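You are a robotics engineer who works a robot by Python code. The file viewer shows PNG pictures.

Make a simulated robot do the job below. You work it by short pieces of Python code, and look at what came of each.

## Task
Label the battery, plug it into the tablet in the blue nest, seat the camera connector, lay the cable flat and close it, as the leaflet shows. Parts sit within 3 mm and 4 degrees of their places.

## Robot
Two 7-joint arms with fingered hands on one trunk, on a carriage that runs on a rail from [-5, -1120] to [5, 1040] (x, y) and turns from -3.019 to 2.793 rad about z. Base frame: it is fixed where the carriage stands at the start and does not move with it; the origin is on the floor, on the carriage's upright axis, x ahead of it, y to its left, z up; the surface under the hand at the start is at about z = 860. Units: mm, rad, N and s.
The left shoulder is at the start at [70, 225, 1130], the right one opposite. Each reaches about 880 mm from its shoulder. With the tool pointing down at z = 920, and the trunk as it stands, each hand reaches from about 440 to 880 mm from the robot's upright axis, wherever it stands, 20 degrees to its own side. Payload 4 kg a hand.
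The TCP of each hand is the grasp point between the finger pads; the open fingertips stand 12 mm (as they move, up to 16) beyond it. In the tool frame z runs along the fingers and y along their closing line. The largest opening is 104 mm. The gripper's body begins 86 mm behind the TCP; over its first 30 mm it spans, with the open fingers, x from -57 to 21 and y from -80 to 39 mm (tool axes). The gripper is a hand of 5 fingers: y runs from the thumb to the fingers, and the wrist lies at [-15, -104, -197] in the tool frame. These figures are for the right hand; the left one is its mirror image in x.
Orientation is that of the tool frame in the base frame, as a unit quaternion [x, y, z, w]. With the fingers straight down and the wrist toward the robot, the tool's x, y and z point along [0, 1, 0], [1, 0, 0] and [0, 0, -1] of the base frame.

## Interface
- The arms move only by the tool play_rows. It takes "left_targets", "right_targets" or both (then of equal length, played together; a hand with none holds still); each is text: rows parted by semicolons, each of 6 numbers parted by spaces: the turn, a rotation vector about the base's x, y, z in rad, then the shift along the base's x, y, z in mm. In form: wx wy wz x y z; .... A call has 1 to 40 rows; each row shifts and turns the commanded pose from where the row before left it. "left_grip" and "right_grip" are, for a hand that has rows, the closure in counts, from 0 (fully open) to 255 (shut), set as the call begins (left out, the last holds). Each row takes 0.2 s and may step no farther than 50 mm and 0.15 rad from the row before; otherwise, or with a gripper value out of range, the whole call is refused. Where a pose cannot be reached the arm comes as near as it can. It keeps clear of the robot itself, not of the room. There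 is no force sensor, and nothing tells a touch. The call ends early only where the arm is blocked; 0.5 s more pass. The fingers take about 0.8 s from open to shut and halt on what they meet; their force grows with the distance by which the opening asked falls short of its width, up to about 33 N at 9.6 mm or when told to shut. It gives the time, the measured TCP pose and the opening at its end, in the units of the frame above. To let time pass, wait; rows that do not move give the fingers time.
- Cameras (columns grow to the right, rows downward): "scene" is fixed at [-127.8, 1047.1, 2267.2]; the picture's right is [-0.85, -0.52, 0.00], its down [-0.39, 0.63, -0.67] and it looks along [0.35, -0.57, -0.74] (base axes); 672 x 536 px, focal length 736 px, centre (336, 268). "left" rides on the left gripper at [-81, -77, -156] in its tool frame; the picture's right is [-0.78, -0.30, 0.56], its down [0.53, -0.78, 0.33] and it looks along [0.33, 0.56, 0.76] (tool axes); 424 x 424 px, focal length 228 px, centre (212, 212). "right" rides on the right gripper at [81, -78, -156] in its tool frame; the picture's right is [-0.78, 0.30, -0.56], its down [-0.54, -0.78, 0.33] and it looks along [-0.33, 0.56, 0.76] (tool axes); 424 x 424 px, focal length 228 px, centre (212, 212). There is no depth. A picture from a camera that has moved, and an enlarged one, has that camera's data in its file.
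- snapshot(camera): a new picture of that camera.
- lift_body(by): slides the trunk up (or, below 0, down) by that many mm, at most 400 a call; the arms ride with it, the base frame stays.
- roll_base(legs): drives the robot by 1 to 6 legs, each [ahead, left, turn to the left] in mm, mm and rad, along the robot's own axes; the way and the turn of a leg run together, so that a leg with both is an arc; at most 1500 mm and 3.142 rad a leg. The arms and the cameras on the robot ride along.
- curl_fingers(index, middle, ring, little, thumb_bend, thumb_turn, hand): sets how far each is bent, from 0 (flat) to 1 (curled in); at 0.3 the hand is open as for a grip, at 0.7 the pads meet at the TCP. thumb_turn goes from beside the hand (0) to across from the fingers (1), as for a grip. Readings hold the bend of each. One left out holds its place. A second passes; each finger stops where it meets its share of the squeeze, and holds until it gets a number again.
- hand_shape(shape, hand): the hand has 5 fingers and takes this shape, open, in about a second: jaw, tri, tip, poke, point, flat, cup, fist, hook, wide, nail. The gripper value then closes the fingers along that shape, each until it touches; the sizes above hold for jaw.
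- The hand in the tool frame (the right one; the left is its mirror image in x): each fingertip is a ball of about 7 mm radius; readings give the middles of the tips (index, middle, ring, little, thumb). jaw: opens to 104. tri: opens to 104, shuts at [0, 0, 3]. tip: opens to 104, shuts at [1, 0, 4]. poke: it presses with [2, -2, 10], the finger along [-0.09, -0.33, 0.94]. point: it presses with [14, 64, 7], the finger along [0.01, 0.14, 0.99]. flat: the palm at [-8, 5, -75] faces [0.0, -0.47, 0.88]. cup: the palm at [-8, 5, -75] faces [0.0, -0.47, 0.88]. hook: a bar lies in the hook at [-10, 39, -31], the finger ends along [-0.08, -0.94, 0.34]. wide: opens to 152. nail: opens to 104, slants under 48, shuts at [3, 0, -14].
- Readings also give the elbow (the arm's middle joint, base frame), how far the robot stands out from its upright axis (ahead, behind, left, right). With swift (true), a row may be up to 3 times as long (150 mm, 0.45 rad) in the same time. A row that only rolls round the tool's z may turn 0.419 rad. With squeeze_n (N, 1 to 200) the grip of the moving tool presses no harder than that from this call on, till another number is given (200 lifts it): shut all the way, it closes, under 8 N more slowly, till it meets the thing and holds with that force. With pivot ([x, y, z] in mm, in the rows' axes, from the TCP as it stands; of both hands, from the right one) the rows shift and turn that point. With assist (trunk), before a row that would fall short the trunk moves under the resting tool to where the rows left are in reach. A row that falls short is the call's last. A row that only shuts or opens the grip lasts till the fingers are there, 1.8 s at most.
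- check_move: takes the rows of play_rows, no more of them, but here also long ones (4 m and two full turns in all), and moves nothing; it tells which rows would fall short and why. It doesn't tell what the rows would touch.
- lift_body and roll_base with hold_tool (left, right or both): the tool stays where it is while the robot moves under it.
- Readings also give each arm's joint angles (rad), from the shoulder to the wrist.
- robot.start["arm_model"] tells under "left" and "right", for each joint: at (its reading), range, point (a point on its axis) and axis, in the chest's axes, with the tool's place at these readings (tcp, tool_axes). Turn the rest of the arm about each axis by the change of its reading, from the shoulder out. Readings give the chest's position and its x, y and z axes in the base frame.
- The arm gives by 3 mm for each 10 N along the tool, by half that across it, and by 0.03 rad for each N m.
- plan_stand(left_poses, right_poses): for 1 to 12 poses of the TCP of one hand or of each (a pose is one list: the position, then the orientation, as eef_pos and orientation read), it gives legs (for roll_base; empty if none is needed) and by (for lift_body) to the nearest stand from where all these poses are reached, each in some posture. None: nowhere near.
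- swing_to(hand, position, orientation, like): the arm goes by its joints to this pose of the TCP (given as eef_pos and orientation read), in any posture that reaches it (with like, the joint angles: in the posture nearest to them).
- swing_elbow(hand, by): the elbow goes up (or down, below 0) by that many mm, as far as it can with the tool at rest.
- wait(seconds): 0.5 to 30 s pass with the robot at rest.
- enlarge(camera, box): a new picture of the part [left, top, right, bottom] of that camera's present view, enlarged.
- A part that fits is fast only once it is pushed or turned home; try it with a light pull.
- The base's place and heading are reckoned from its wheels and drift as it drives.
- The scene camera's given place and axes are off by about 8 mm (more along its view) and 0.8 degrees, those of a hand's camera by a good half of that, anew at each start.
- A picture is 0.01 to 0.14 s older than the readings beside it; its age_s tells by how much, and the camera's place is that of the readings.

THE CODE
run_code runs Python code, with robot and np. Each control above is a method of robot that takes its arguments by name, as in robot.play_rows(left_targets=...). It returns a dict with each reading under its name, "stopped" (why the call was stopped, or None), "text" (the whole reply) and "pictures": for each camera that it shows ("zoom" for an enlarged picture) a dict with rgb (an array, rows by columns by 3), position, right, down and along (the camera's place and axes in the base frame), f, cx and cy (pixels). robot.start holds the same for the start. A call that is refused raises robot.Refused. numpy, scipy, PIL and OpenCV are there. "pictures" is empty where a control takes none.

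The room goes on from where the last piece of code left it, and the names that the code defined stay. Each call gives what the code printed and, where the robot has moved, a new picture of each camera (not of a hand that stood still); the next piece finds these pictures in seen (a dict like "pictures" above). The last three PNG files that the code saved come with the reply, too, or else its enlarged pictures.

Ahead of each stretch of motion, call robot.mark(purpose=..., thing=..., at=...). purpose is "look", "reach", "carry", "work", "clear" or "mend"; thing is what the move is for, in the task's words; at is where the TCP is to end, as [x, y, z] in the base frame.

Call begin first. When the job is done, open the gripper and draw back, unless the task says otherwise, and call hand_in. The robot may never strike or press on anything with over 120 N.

Request:
begin()

```text
The code runs in /workdir/runs/start0.
time_s: 0.0
left_eef_pos: [628.2, 91.1, 1180.1]
left_orientation: [0.706, 0.708, 0.0, 0.0]
left_finger_gap: 103.5
left_shape: jaw
left_bend: [0.3, 0.3, 0.3, 0.3, 0.3, 0.97]
left_fingertips: [[-6.2, 58.1, 3.4], [11.2, 60.0, 3.7], [27.7, 60.3, -0.3], [43.4, 57.3, -19.2], [-0.3, -58.6, 1.7]]
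left_joint angles: [1.827, 0.408, -1.189, 1.401, 1.18, -1.714, 0.897]
left_elbow: [378.6, 342.1, 1217.8]
right_eef_pos: [448.7, -356.6, 1113.1]
right_orientation: [0.707, 0.707, 0.0, 0.0]
right_finger_gap: 103.5
right_shape: jaw
right_bend: [0.3, 0.3, 0.3, 0.3, 0.3, 0.97]
right_fingertips: [[6.2, 57.6, 3.1], [-10.5, 58.7, 4.7], [-27.2, 59.2, 0.2], [-43.0, 57.4, -18.5], [-0.2, -59.0, 2.2]]
right_joint angles: [0.133, 1.981, 0.241, 2.114, -1.403, 1.133, -2.482]
right_elbow: [70.7, -535.7, 1270.9]
trunk travel left (down, up): [-625.0, 315.0]
robot x, y, heading: [1.9, 1.1, 0.0]
stands out: [705.0, 228.0, 1261.0, 1340.0]
chest position: [0.4, -0.3, 1130.9]
chest axes: [[1.0, 0.0, 0.0], [0.0, 1.0, 0.0], [0.0, 0.0, 1.0]]
at 0 s; pictures: scene, right, left
```

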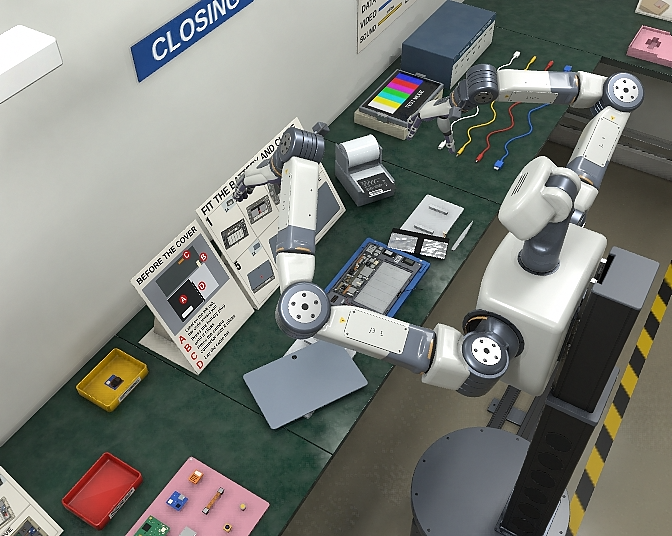

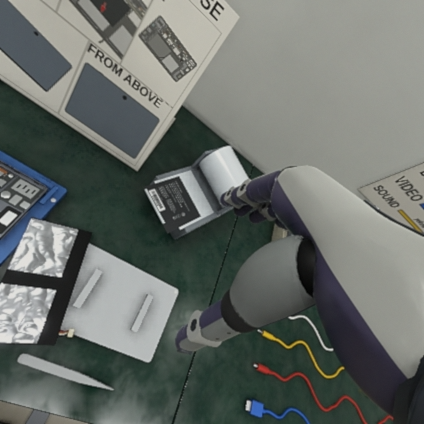

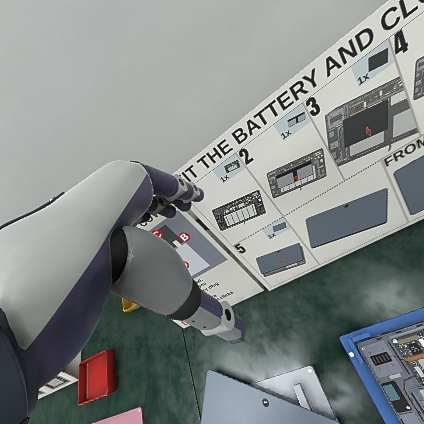

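```python
from PIL import Image
import json
print({k:(v if k not in ('pictures',) else None) for k,v in robot.start.items()})
def save(p,name):
    Image.fromarray(p['rgb']).save(name)
r=robot.enlarge(camera='scene',box=[125,215,275,385]); save(r['pictures']['zoom'],'a.png'); print(r['text']); print({k:v for k,v in r['pictures']['zoom'].items() if k!='rgb'})
r=robot.enlarge(camera='scene',box=[310,190,490,330]); save(r['pictures']['zoom'],'b.png')
r=robot.enlarge(camera='left',box=[200,20,424,300]); save(r['pictures']['zoom'],'c.png')
```

```text
{'stopped': None, 'text': 'time_s: 0.0\nleft_eef_pos: [628.2, 91.1, 1180.1]\nleft_orientation: [0.706, 0.708, 0.0, 0.0]\nleft_finger_gap: 103.5\nleft_shape: jaw\nleft_bend: [0.3, 0.3, 0.3, 0.3, 0.3, 0.97]\nleft_fingertips: [[-6.2, 58.1, 3.4], [11.2, 60.0, 3.7], [27.7, 60.3, -0.3], [43.4, 57.3, -19.2], [-0.3, -58.6, 1.7]]\nleft_joint angles: [1.827, 0.408, -1.189, 1.401, 1.18, -1.714, 0.897]\nleft_elbow: [378.6, 342.1, 1217.8]\nright_eef_pos: [448.7, -356.6, 1113.1]\nright_orientation: [0.707, 0.707, 0.0, 0.0]\nright_finger_gap: 103.5\nright_shape: jaw\nright_bend: [0.3, 0.3, 0.3, 0.3, 0.3, 0.97]\nright_fingertips: [[6.2, 57.6, 3.1], [-10.5, 58.7, 4.7], [-27.2, 59.2, 0.2], [-43.0, 57.4, -18.5], [-0.2, -59.0, 2.2]]\nright_joint angles: [0.133, 1.981, 0.241, 2.114, -1.403, 1.133, -2.482]\nright_elbow: [70.7, -535.7, 1270.9]\ntrunk travel left (down, up): [-625.0, 315.0]\nrobot x, y, heading: [1.9, 1.1, 0.0]\nstands out: [705.0, 228.0, 1261.0, 1340.0]\nchest position: [0.4, -0.3, 1130.9]\nchest axes: [[1.0, 0.0, 0.0], [0.0, 1.0, 0.0], [0.0, 0.0, 1.0]]', 'time_s': 0.0, 'left_eef_pos': [628.2, 91.1, 1180.1], 'left_orientation': [0.706, 0.708, 0.0, 0.0], 'left_finger_gap': 103.5, 'left_shape': 'jaw', 'left_bend': [0.3, 0.3, 0.3, 0.3,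 0.3, 0.97], 'left_fingertips': [[-6.2, 58.1, 3.4], [11.2, 60.0, 3.7], [27.7, 60.3, -0.3], [43.4, 57.3, -19.2], [-0.3, -58.6, 1.7]], 'left_joint angles': [1.827, 0.408, -1.189, 1.401, 1.18, -1.714, 0.897], 'left_elbow': [378.6, 342.1, 1217.8], 'right_eef_pos': [448.7, -356.6, 1113.1], 'right_orientation': [0.707, 0.707, 0.0, 0.0], 'right_finger_gap': 103.5, 'right_shape': 'jaw', 'right_bend': [0.3, 0.3, 0.3, 0.3, 0.3, 0.97], 'right_fingertips': [[6.2, 57.6, 3.1], [-10.5, 58.7, 4.7], [-27.2, 59.2, 0.2], [-43.0, 57.4, -18.5], [-0.2, -59.0, 2.2]], 'right_joint angles': [0.133, 1.981, 0.241, 2.114, -1.403, 1.133, -2.482], 'right_elbow': [70.7, -535.7, 1270.9], 'trunk travel left (down, up)': [-625.0, 315.0], 'robot x, y, heading': [1.9, 1.1, 0.0], 'stands out': [705.0, 228.0, 1261.0, 1340.0], 'chest position': [0.4, -0.3, 1130.9], 'chest axes': [[1.0, 0.0, 0.0], [0.0, 1.0, 0.0], [0.0, 0.0, 1.0]], 'pictures': None, 'arm_model': {'left': {'at': [1.82736, 0.40858, -1.18909, 1.40132, 1.17949, -1.71479, 0.89692], 'range': [[-1.15192, 2.96706], [-0.40143, 2.56563], [-2.56563, 2.56563], [0.03491, 2.51327], [-2.86234, 2.86234], [-2.00713, 2.00713], [-3.00197, 3.00197]], 'point': [[70.0, 155.0, 0.0], [70.0, 225.0, 0.0], [160.5, 265.5, 23.8], [377.0, 343.0, 88.3], [435.4, 274.6, 141.1], [524.2, 106.6, 247.0], [557.3, 106.6, 203.1]], 'axis': [[0.0, -1.0, 0.0], [-0.2538, 0.0, 0.9673], [-0.8877, -0.3973, -0.2329], [0.3786, -0.3418, -0.8601], [-0.408, 0.7725, -0.4866], [-0.6235, -0.6251, -0.4695], [-0.6015, -0.0002, 0.7989]], 'slides': [False, False, False, False, False, False, False], 'tcp': [628.6, 91.5, 49.8], 'tool_axes': [[-0.0013, 1.0, -0.0008], [1.0, 0.0013, -0.0004], [-0.0004, -0.0008, -1.0]]}, 'right': {'at': [0.13334, 1.9813, 0.24086, 2.11412, -1.40377, 1.1322, -2.48168], 'range':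 [[-1.15192, 2.96706], [-0.40143, 2.56563], [-2.56563, 2.56563], [0.03491, 2.51327], [-2.86234, 2.86234], [-2.00713, 2.00713], [-3.00197, 3.00197]], 'point': [[70.0, -155.0, 0.0], [70.0, -225.0, 0.0], [64.6, -318.5, 40.3], [70.6, -534.9, 141.4], [164.0, -492.7, 161.1], [343.8, -371.8, 181.1], [376.9, -371.8, 137.2]], 'axis': [[0.0, -1.0, 0.0], [-0.9911, 0.0, -0.1331], [-0.0531, -0.9169, 0.3955], [-0.3549, 0.3875, 0.8508], [0.8264, 0.5555, 0.0917], [-0.49, 0.7898, -0.3688], [0.602, 0.0006, -0.7985]], 'slides': [False, False, False, False, False, False, False], 'tcp': [448.3, -356.7, -16.2], 'tool_axes': [[-0.0006, 1.0, 0.0003], [1.0, 0.0006, 0.0002], [0.0002, 0.0003, -1.0]]}}}
3.15 times; it has an f, cx and cy of its own
{'position': array([-127.8, 1047.1, 2267.2]), 'right': array([-0.8538, -0.5206,  0.    ]), 'down': array([-0.3862,  0.6333, -0.6707]), 'along': array([ 0.3492, -0.5726, -0.7417]), 'f': 2321.6, 'cx': 764.8, 'cy': 167.1, 'age_s': 0.074}
at 0 s; pictures: a.png, b.png, c.png
```

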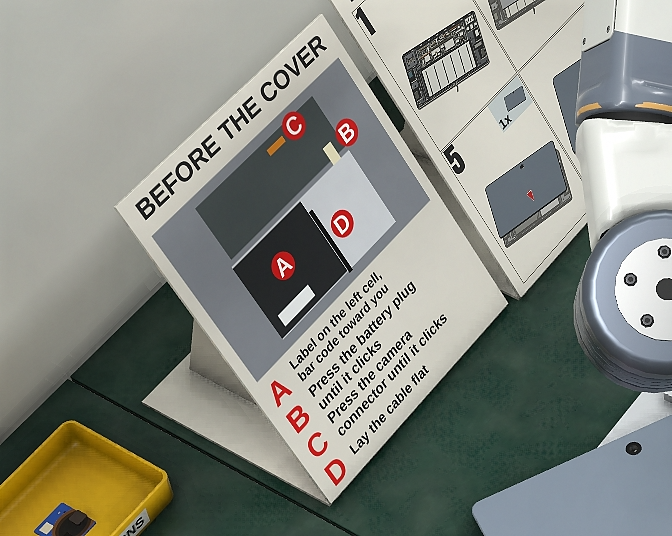

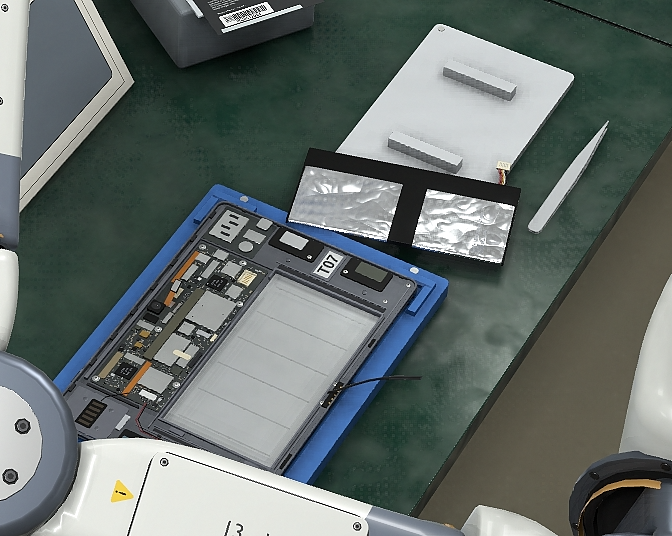

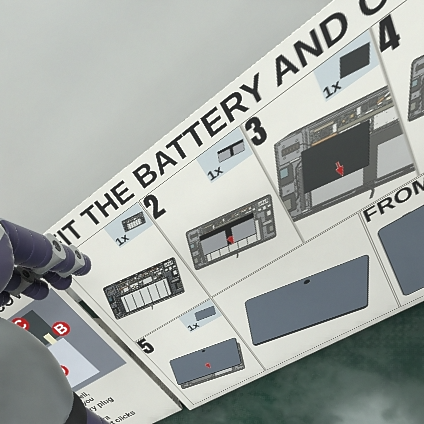

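```python
S0=robot.start['pictures']
def zoom(cam,box,name,scale=2):
    r=robot.enlarge(camera=cam,box=box); p=r['pictures']['zoom']
    im=Image.fromarray(p['rgb'])
    if scale!=1: im=im.resize((int(im.width*scale),int(im.height*scale)),Image.LANCZOS)
    im.save(name); return p
z=zoom('left',[315,70,424,179],'a.png')
z=zoom('left',[205,140,335,270],'b.png')
z=zoom('right',[60,0,210,150],'c.png')
```

```text
at 0 s; pictures: a.png, b.png, c.png
```

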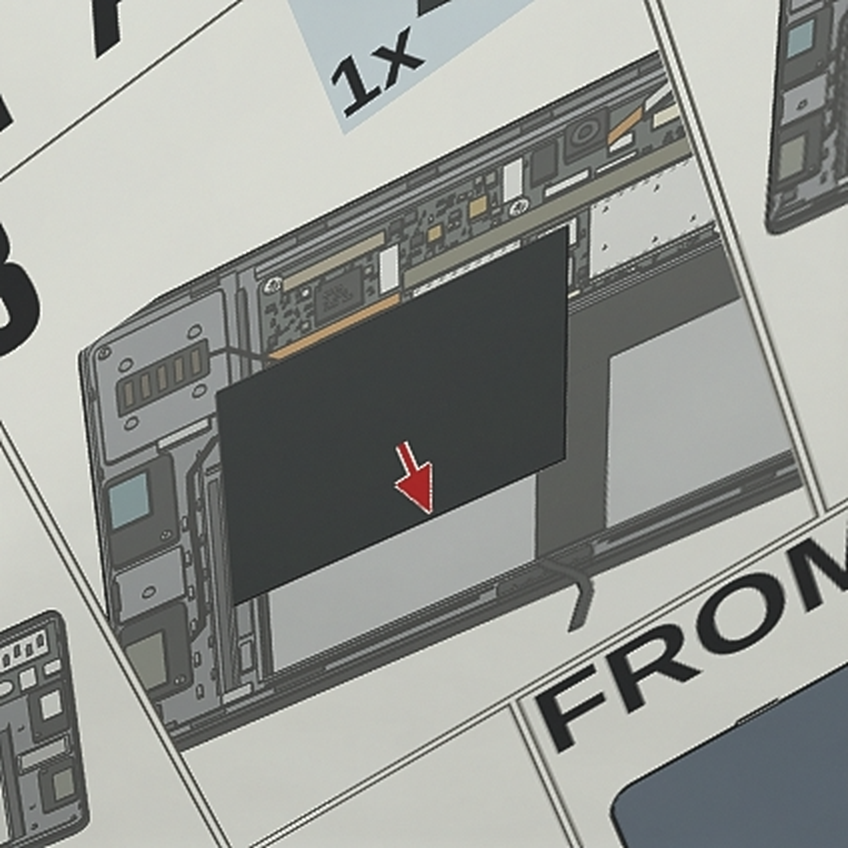

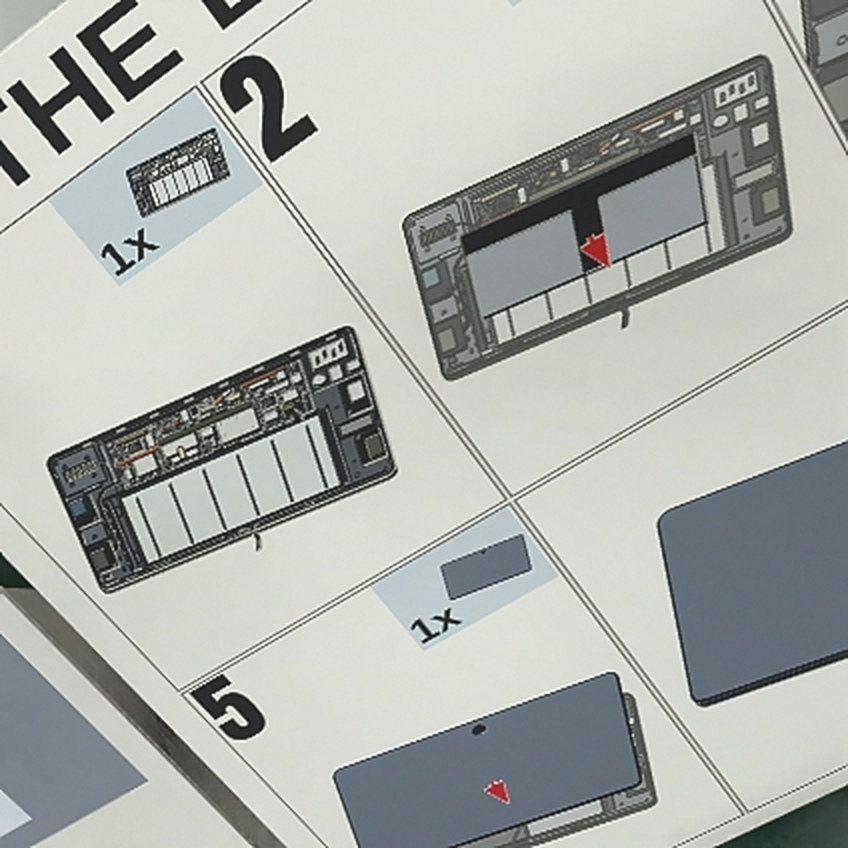

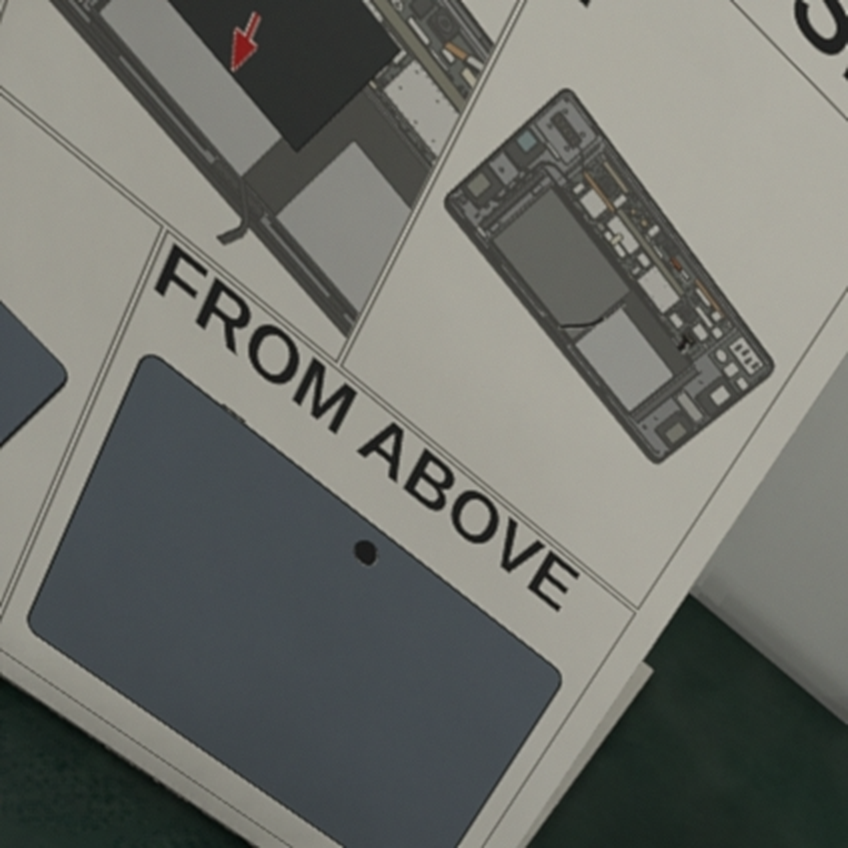

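```python
z=zoom('right',[135,135,260,260],'a.png')
z=zoom('right',[0,205,190,395],'b.png')
z=zoom('scene',[322,230,434,320],'c.png')
```

```text
at 0 s; pictures: a.png, b.png, c.png
```

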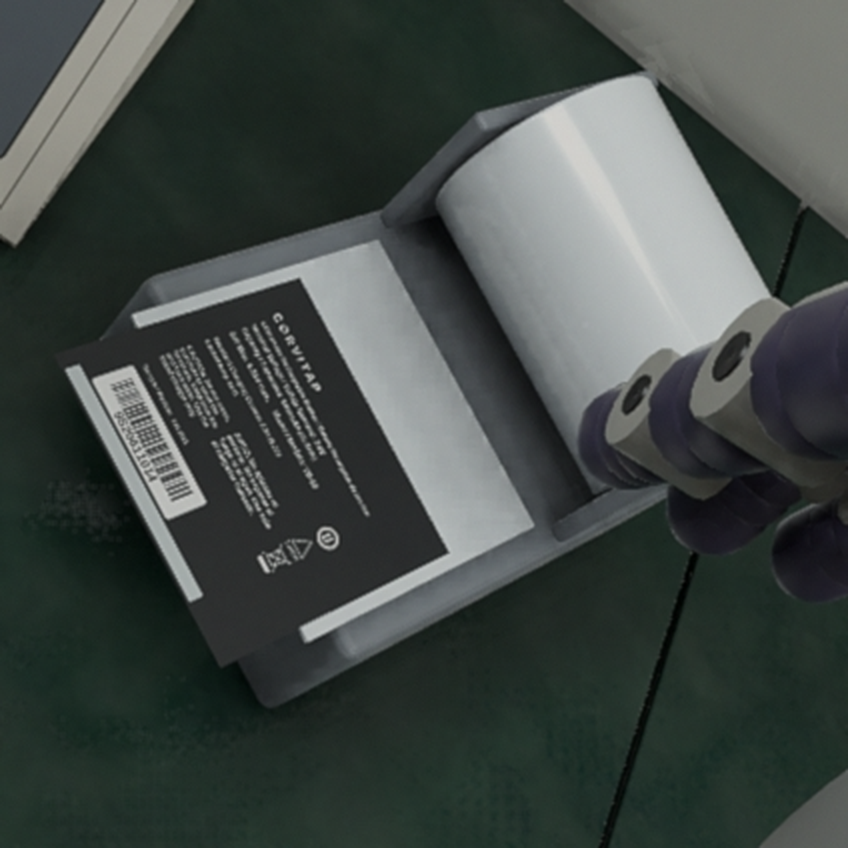

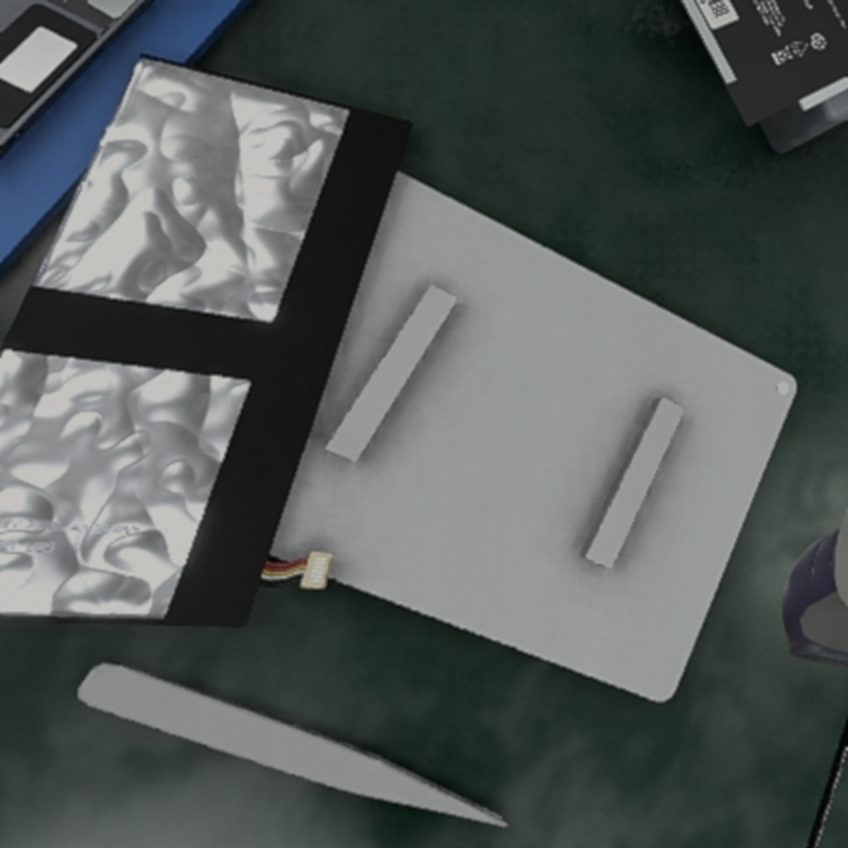

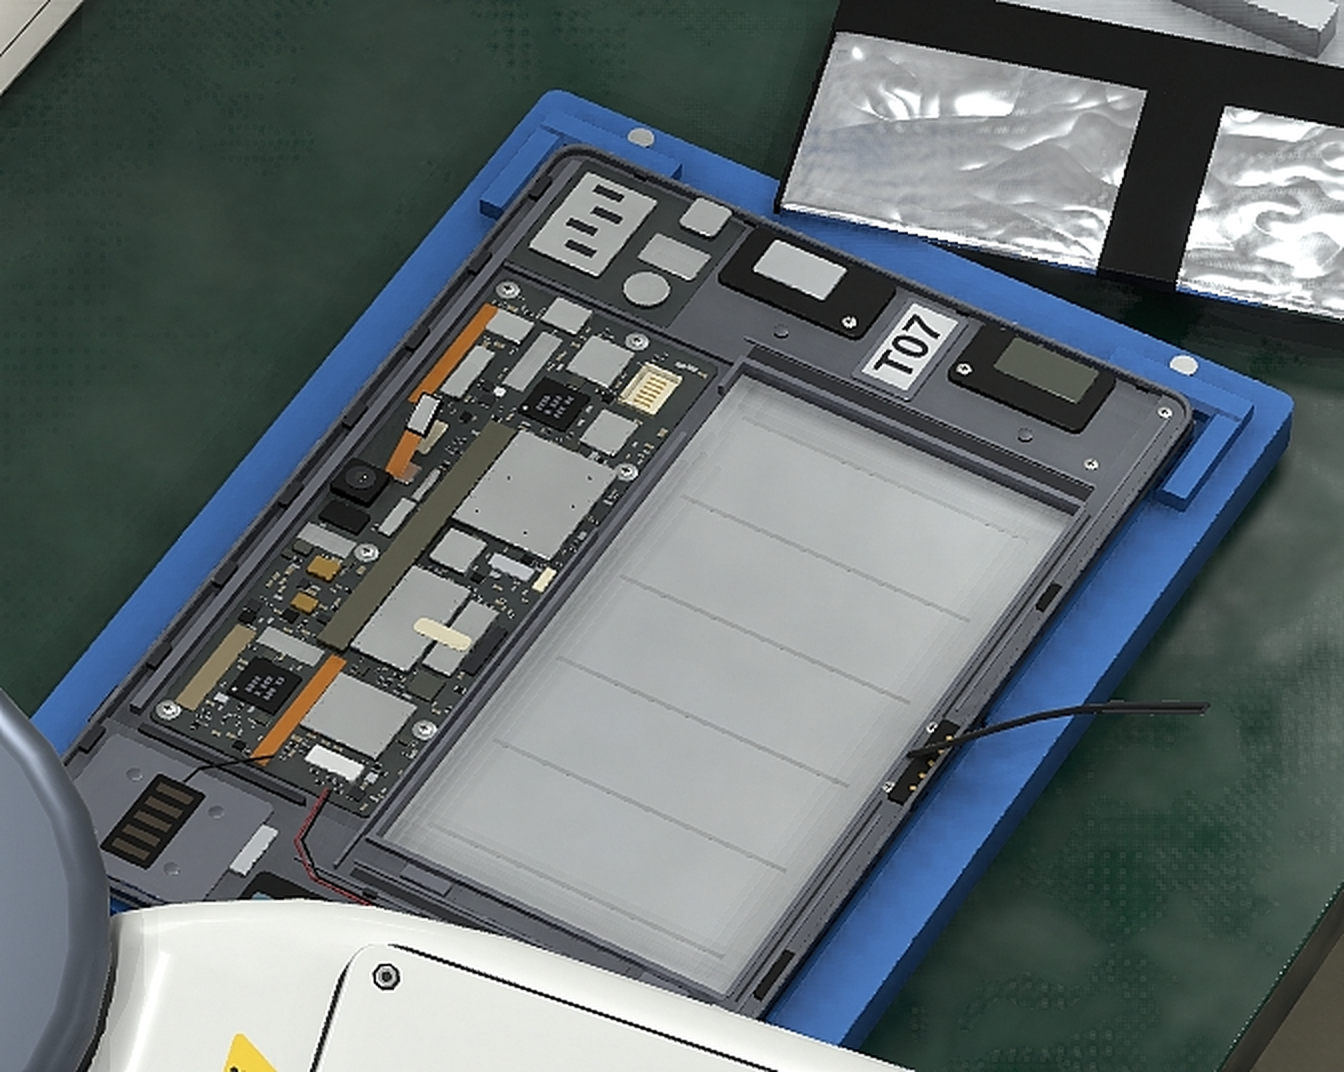

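```python
z=zoom('scene',[375,185,487,275],'a.png')
z=zoom('scene',[235,325,380,440],'b.png')
z=zoom('scene',[315,125,415,215],'c.png')
```

```text
at 0 s; pictures: a.png, b.png, c.png
```

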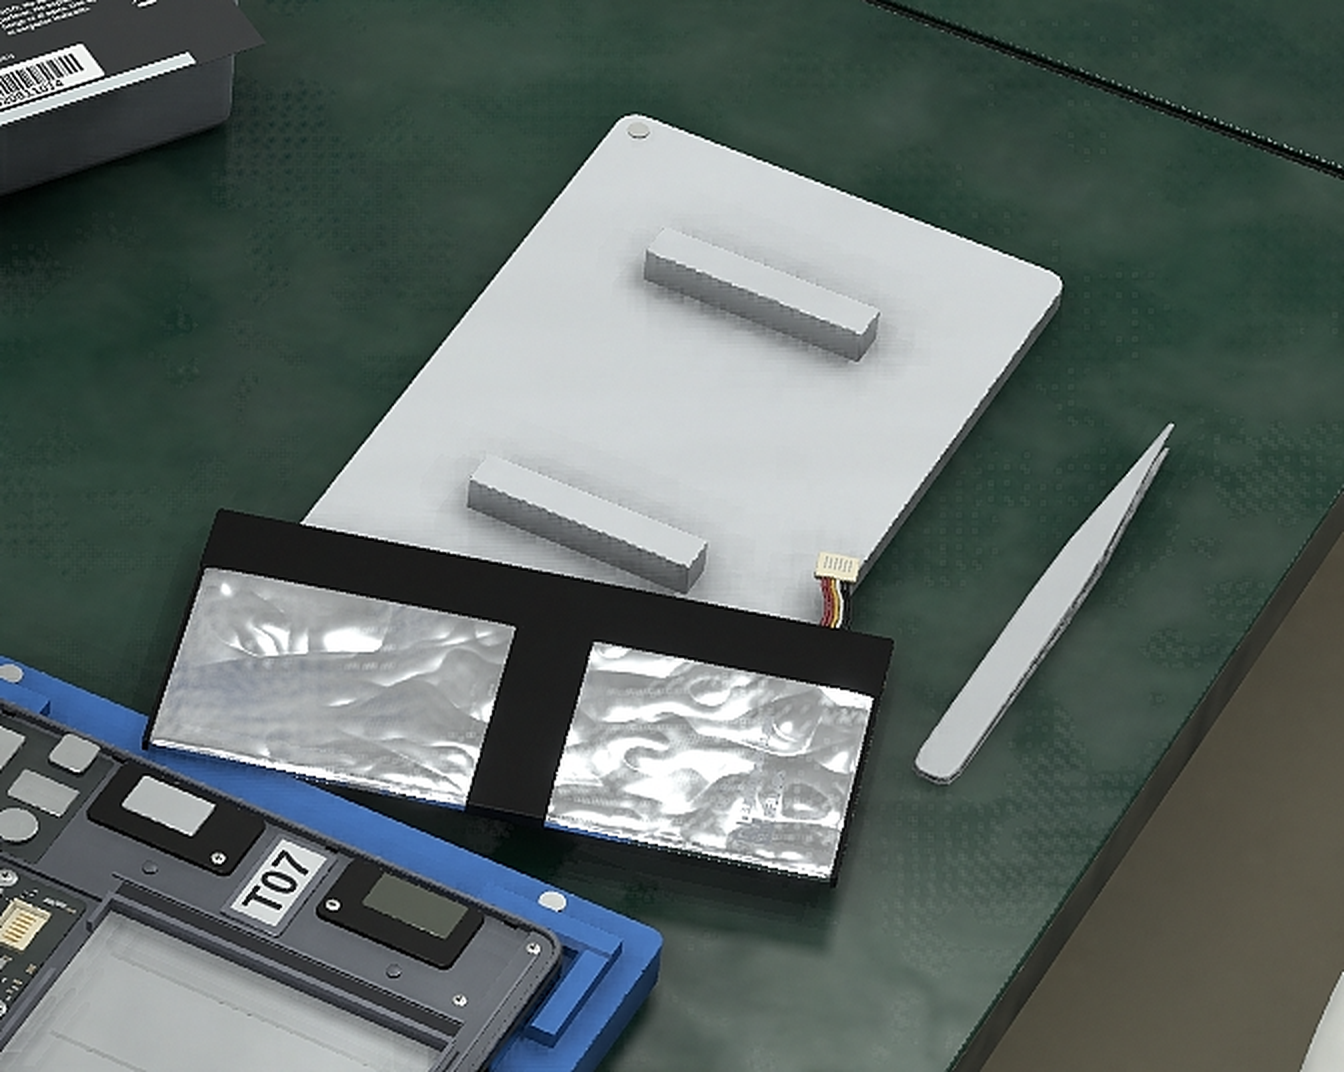

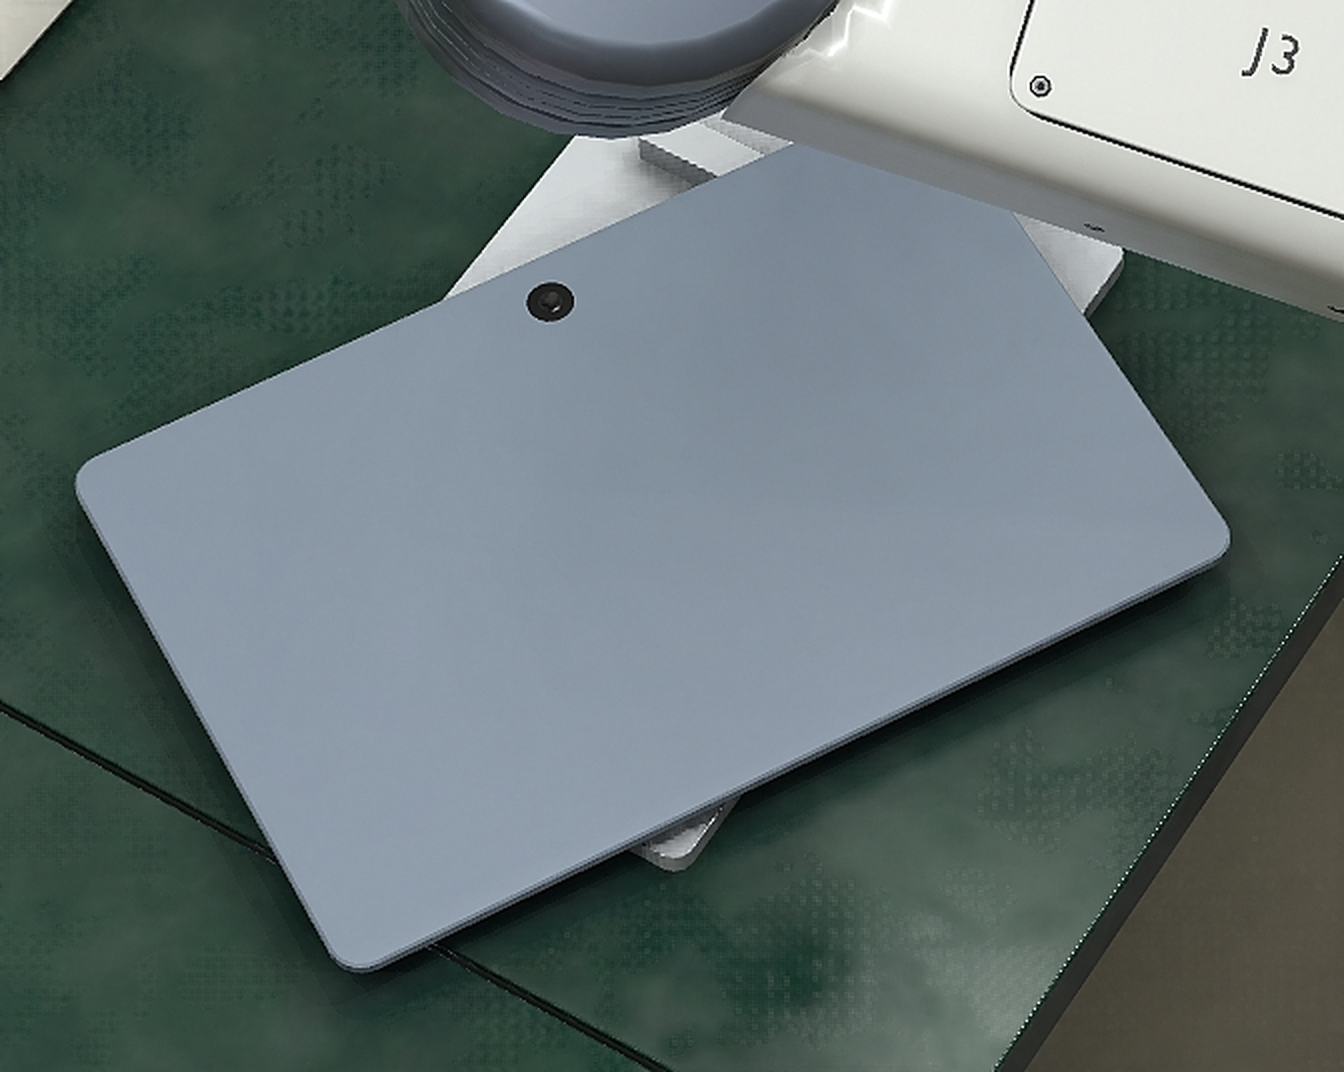

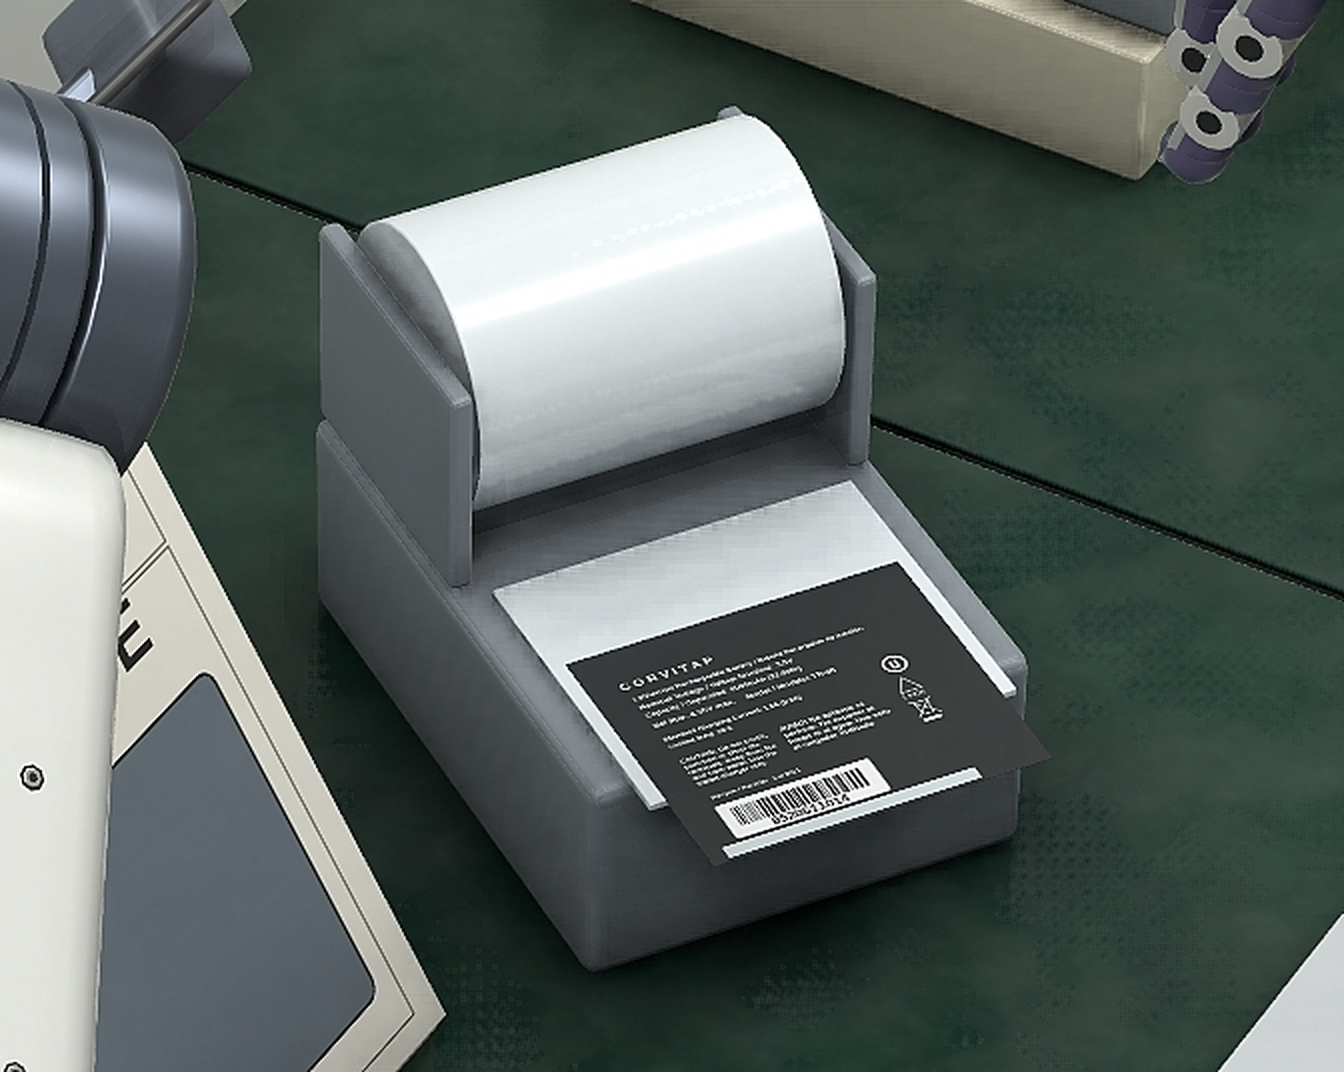

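```python
z=zoom('left',[190,300,340,424],'a.png')
z=zoom('left',[324,290,424,424],'b.png')
z=zoom('scene',[145,235,245,335],'c.png')
```

```text
at 0 s; pictures: a.png, b.png, c.png
```

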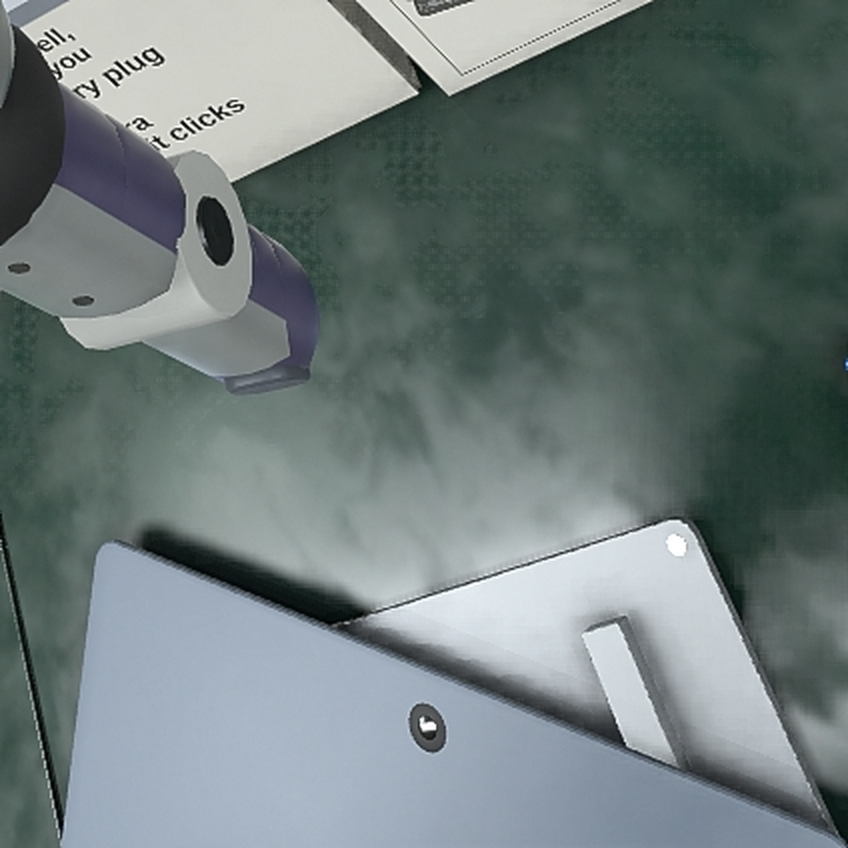

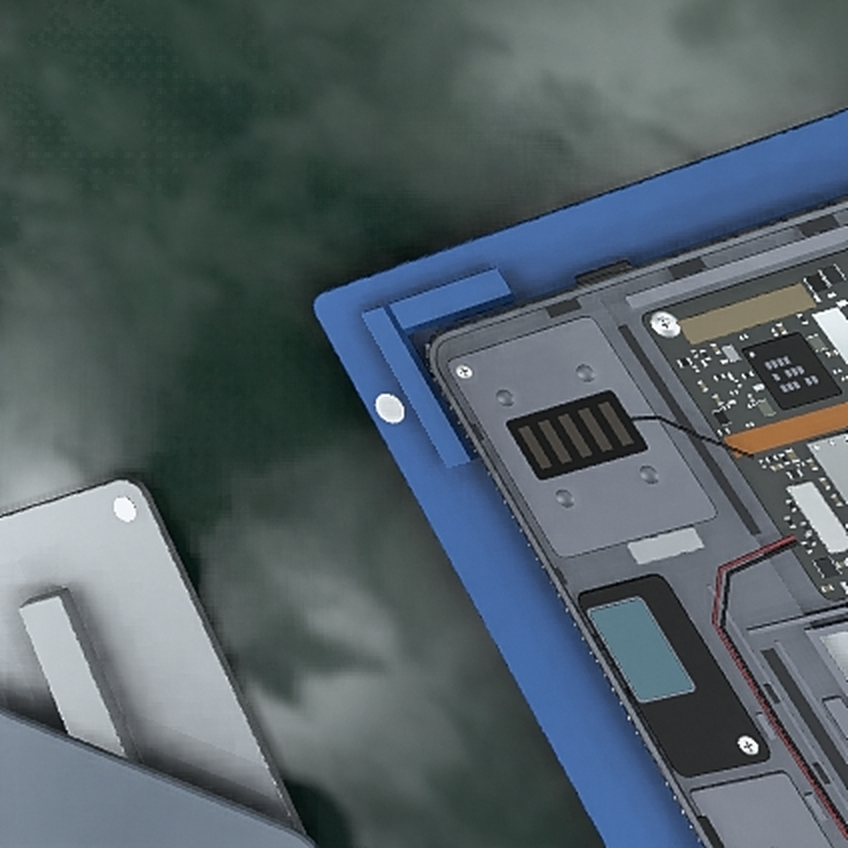

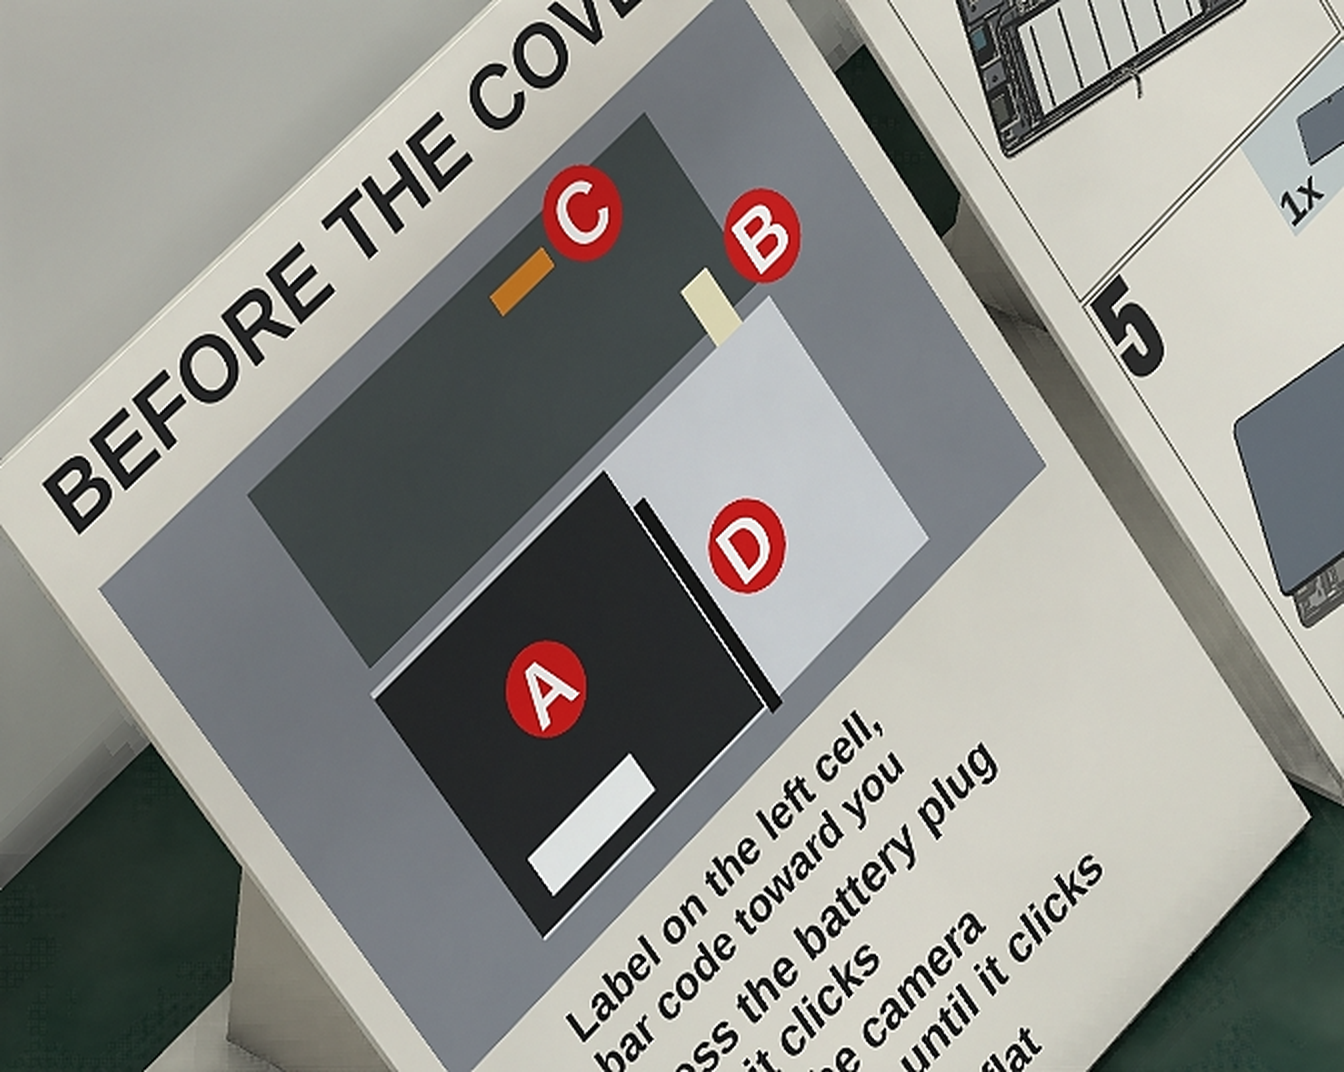

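```python
import cv2
from scipy.spatial.transform import Rotation as Rot
np.set_printoptions(precision=2,suppress=True,linewidth=150)
def ray(p,u,v):
    d=np.array(p['along'])+np.array(p['right'])*(u-p['cx'])/p['f']+np.array(p['down'])*(v-p['cy'])/p['f']
    return np.array(p['position'],float),d/np.linalg.norm(d)
def onz(p,u,v,z):
    o,d=ray(p,u,v); return o+d*(z-o[2])/d[2]
def proj(p,X):
    X=np.asarray(X,float)-np.array(p['position'])
    w=X@np.array(p['along'])
    return np.stack([p['cx']+p['f']*(X@np.array(p['right']))/w,p['cy']+p['f']*(X@np.array(p['down']))/w],-1)
def tri(obs):
    A=np.zeros((3,3));b=np.zeros(3);rs=[ray(*o) for o in obs]
    for o,d in rs:
        M=np.eye(3)-np.outer(d,d);A+=M;b+=M@o
    X=np.linalg.solve(A,b)
    return X,[np.linalg.norm(np.cross(X-o,d)) for o,d in rs]
def ortho(p,xr,yr,z,s=4,grid=10,name=None):
    # picture up = +x, picture left = +y
    H=int((xr[1]-xr[0])*s);W=int((yr[1]-yr[0])*s)
    xs=xr[1]-(np.arange(H)+.5)/s; ys=yr[1]-(np.arange(W)+.5)/s
    X=np.stack([np.repeat(xs[:,None],W,1),np.repeat(ys[None],H,0),np.full((H,W),z)],-1)
    uv=(proj(p,X)-0.5).astype(np.float32)
    im=cv2.remap(p['rgb'],uv[...,0],uv[...,1],cv2.INTER_CUBIC)
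    if grid:
        for x in range(int(np.ceil(xr[0]/grid))*grid,int(xr[1])+1,grid):
            r=int((xr[1]-x)*s); cv2.line(im,(0,r),(8,r),(255,255,0),1); cv2.putText(im,str(x),(9,r+4),0,.38,(255,255,0),1)
            for y in range(int(np.ceil(yr[0]/grid))*grid,int(yr[1])+1,grid):
                c=int((yr[1]-y)*s); cv2.circle(im,(c,r),1,(255,0,0),-1)
        for i,y in enumerate(range(int(np.ceil(yr[0]/grid))*grid,int(yr[1])+1,grid)):
            c=int((yr[1]-y)*s); cv2.line(im,(c,0),(c,8),(255,255,0),1); cv2.putText(im,str(y),(c-12,20+10*(i%2)),0,.38,(255,255,0),1)
    if name: Image.fromarray(im).save(name)
    return im
def Z(cam,box):
    return robot.enlarge(camera=cam,box=box)['pictures']['zoom']
zs_bat=Z('scene',[375,185,487,275]); zr_bat=Z('right',[0,205,190,395])
zs_pr=Z('scene',[315,125,415,215]); zr_pr=Z('right',[135,135,260,260])
zs_tab=Z('scene',[322,230,434,320]); zl_tab=Z('left',[324,290,424,424])
zs_cov=Z('scene',[235,325,380,440]); zl_cov=Z('left',[190,300,340,424])
def T(name,*o):
    X,e=tri([(p,u/2,v/2) for p,u,v in o]); print(name,X,np.array(e)); return X
T('bat TL',(zs_bat,218,510),(zr_bat,141,56))
T('bat corner A',(zs_bat,218,510),(zr_bat,412,123))
T('bat corner B',(zs_bat,893,640),(zr_bat,246,626))
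T('bat corner C',(zs_bat,143,745),(zr_bat,141,56))
T('cell1 in',(zs_bat,515,628),(zr_bat,274,321))
T('cell2 in',(zs_bat,593,643),(zr_bat,250,381))
T('plug',(zs_bat,838,566),(zr_bat,317,570))
T('stand dot',(zs_bat,638,130),(zr_bat,783,387))
T('bar1',(zs_bat,665,229),(zr_bat,684,405))
T('bar2',(zs_bat,488,456),(zr_bat,457,296))
T('tweezer tip',(zs_bat,1172,425),(zr_bat,507,825))
T('lab1',(zs_pr,566,663),(zr_pr,301,279))
T('lab2',(zs_pr,897,562),(zr_pr,449,551))
T('lab3',(zs_pr,1051,758),(zr_pr,222,667))
T('lab4',(zs_pr,716,866),(zr_pr,55,354))
T('liner1',(zs_pr,493,591),(zr_pr,378,240))
T('liner2',(zs_pr,851,481),(zr_pr,534,528))
T('liner3',(zs_pr,1016,692),(zr_pr,303,640))
T('liner4',(zs_pr,649,807),(zr_pr,133,316))
T('cover cam',(zs_cov,550,301),(zl_cov,427,727))
T('screw',(zs_tab,168,709),(zl_tab,665,323))
```

```text
bat TL [ 458.04 -196.44  912.92] [1.27 1.27]
bat corner A [ 495.25 -265.42  838.57] [6.03 6.03]
bat corner B [ 337.99 -311.1   835.28] [0.65 0.65]
bat corner C [ 469.91 -182.73  847.15] [5.69 5.69]
cell1 in [ 416.2  -266.34  837.87] [3.2 3.2]
cell2 in [ 397.74 -270.98  838.22] [2.27 2.27]
plug [ 357.69 -320.69  840.67] [0.15 0.15]
stand dot [ 480.95 -465.29  805.68] [3.05 3.05]
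bar1 [ 452.11 -418.98  822.93] [2.82 2.82]
bar2 [ 448.41 -314.33  836.75] [3.9 3.9]
tweezer tip [ 312.04 -417.38  829.81] [4.08 4.08]
lab1 [ 656.71 -336.13  894.24] [12.58 12.58]
lab2 [ 612.59 -418.92  883.36] [11.94 11.94]
lab3 [ 545.71 -374.77  878.82] [8.3 8.3]
lab4 [ 590.39 -290.63  892.19] [10.55 10.55]
liner1 [ 684.63 -349.81  896.15] [13.77 13.77]
liner2 [ 637.33 -441.54  883.57] [12.81 12.81]
liner3 [ 564.73 -391.89  879.42] [9.24 9.24]
liner4 [ 614.67 -302.04  891.54] [11.09 11.09]
cover cam [478.19 250.38 857.76] [5.62 5.62]
screw [505.91  12.77 843.98] [1.69 1.69]
at 0 s; pictures: 022_zoom.png, 023_zoom.png, 024_zoom.png
```

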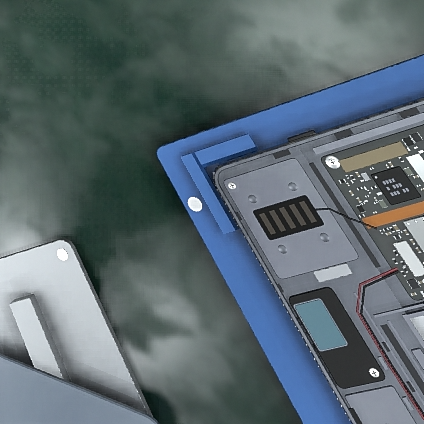

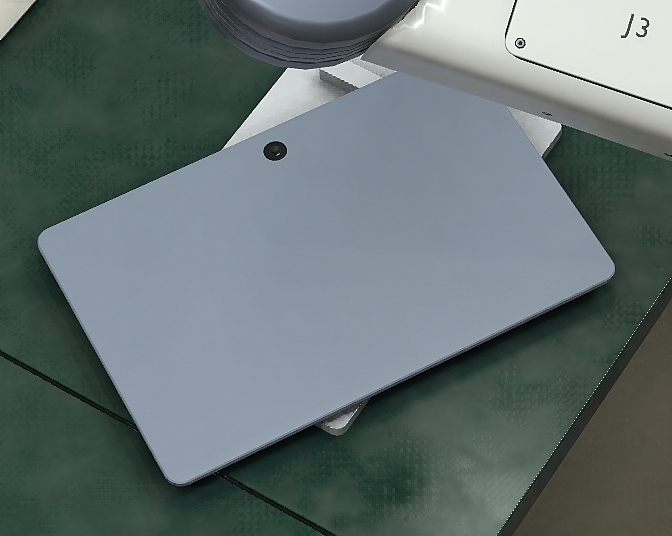

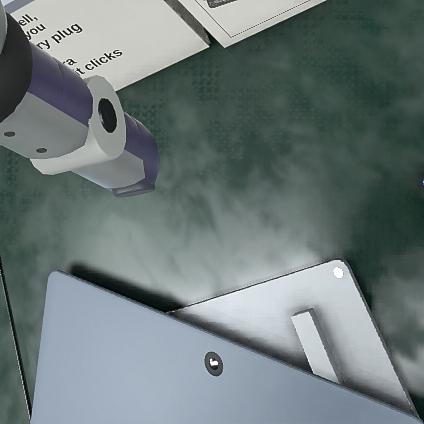

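```python
z1=zoom('right',[140,165,200,245],'a.png',2.5)
z2=zoom('scene',[345,165,401,210],'b.png',2)
z3=zoom('scene',[395,85,495,165],'c.png',2)
print(z2['f'],z2['rgb'].shape)
```

```text
8770.4 (536, 672, 3)
at 0 s; pictures: a.png, b.png, c.png
```

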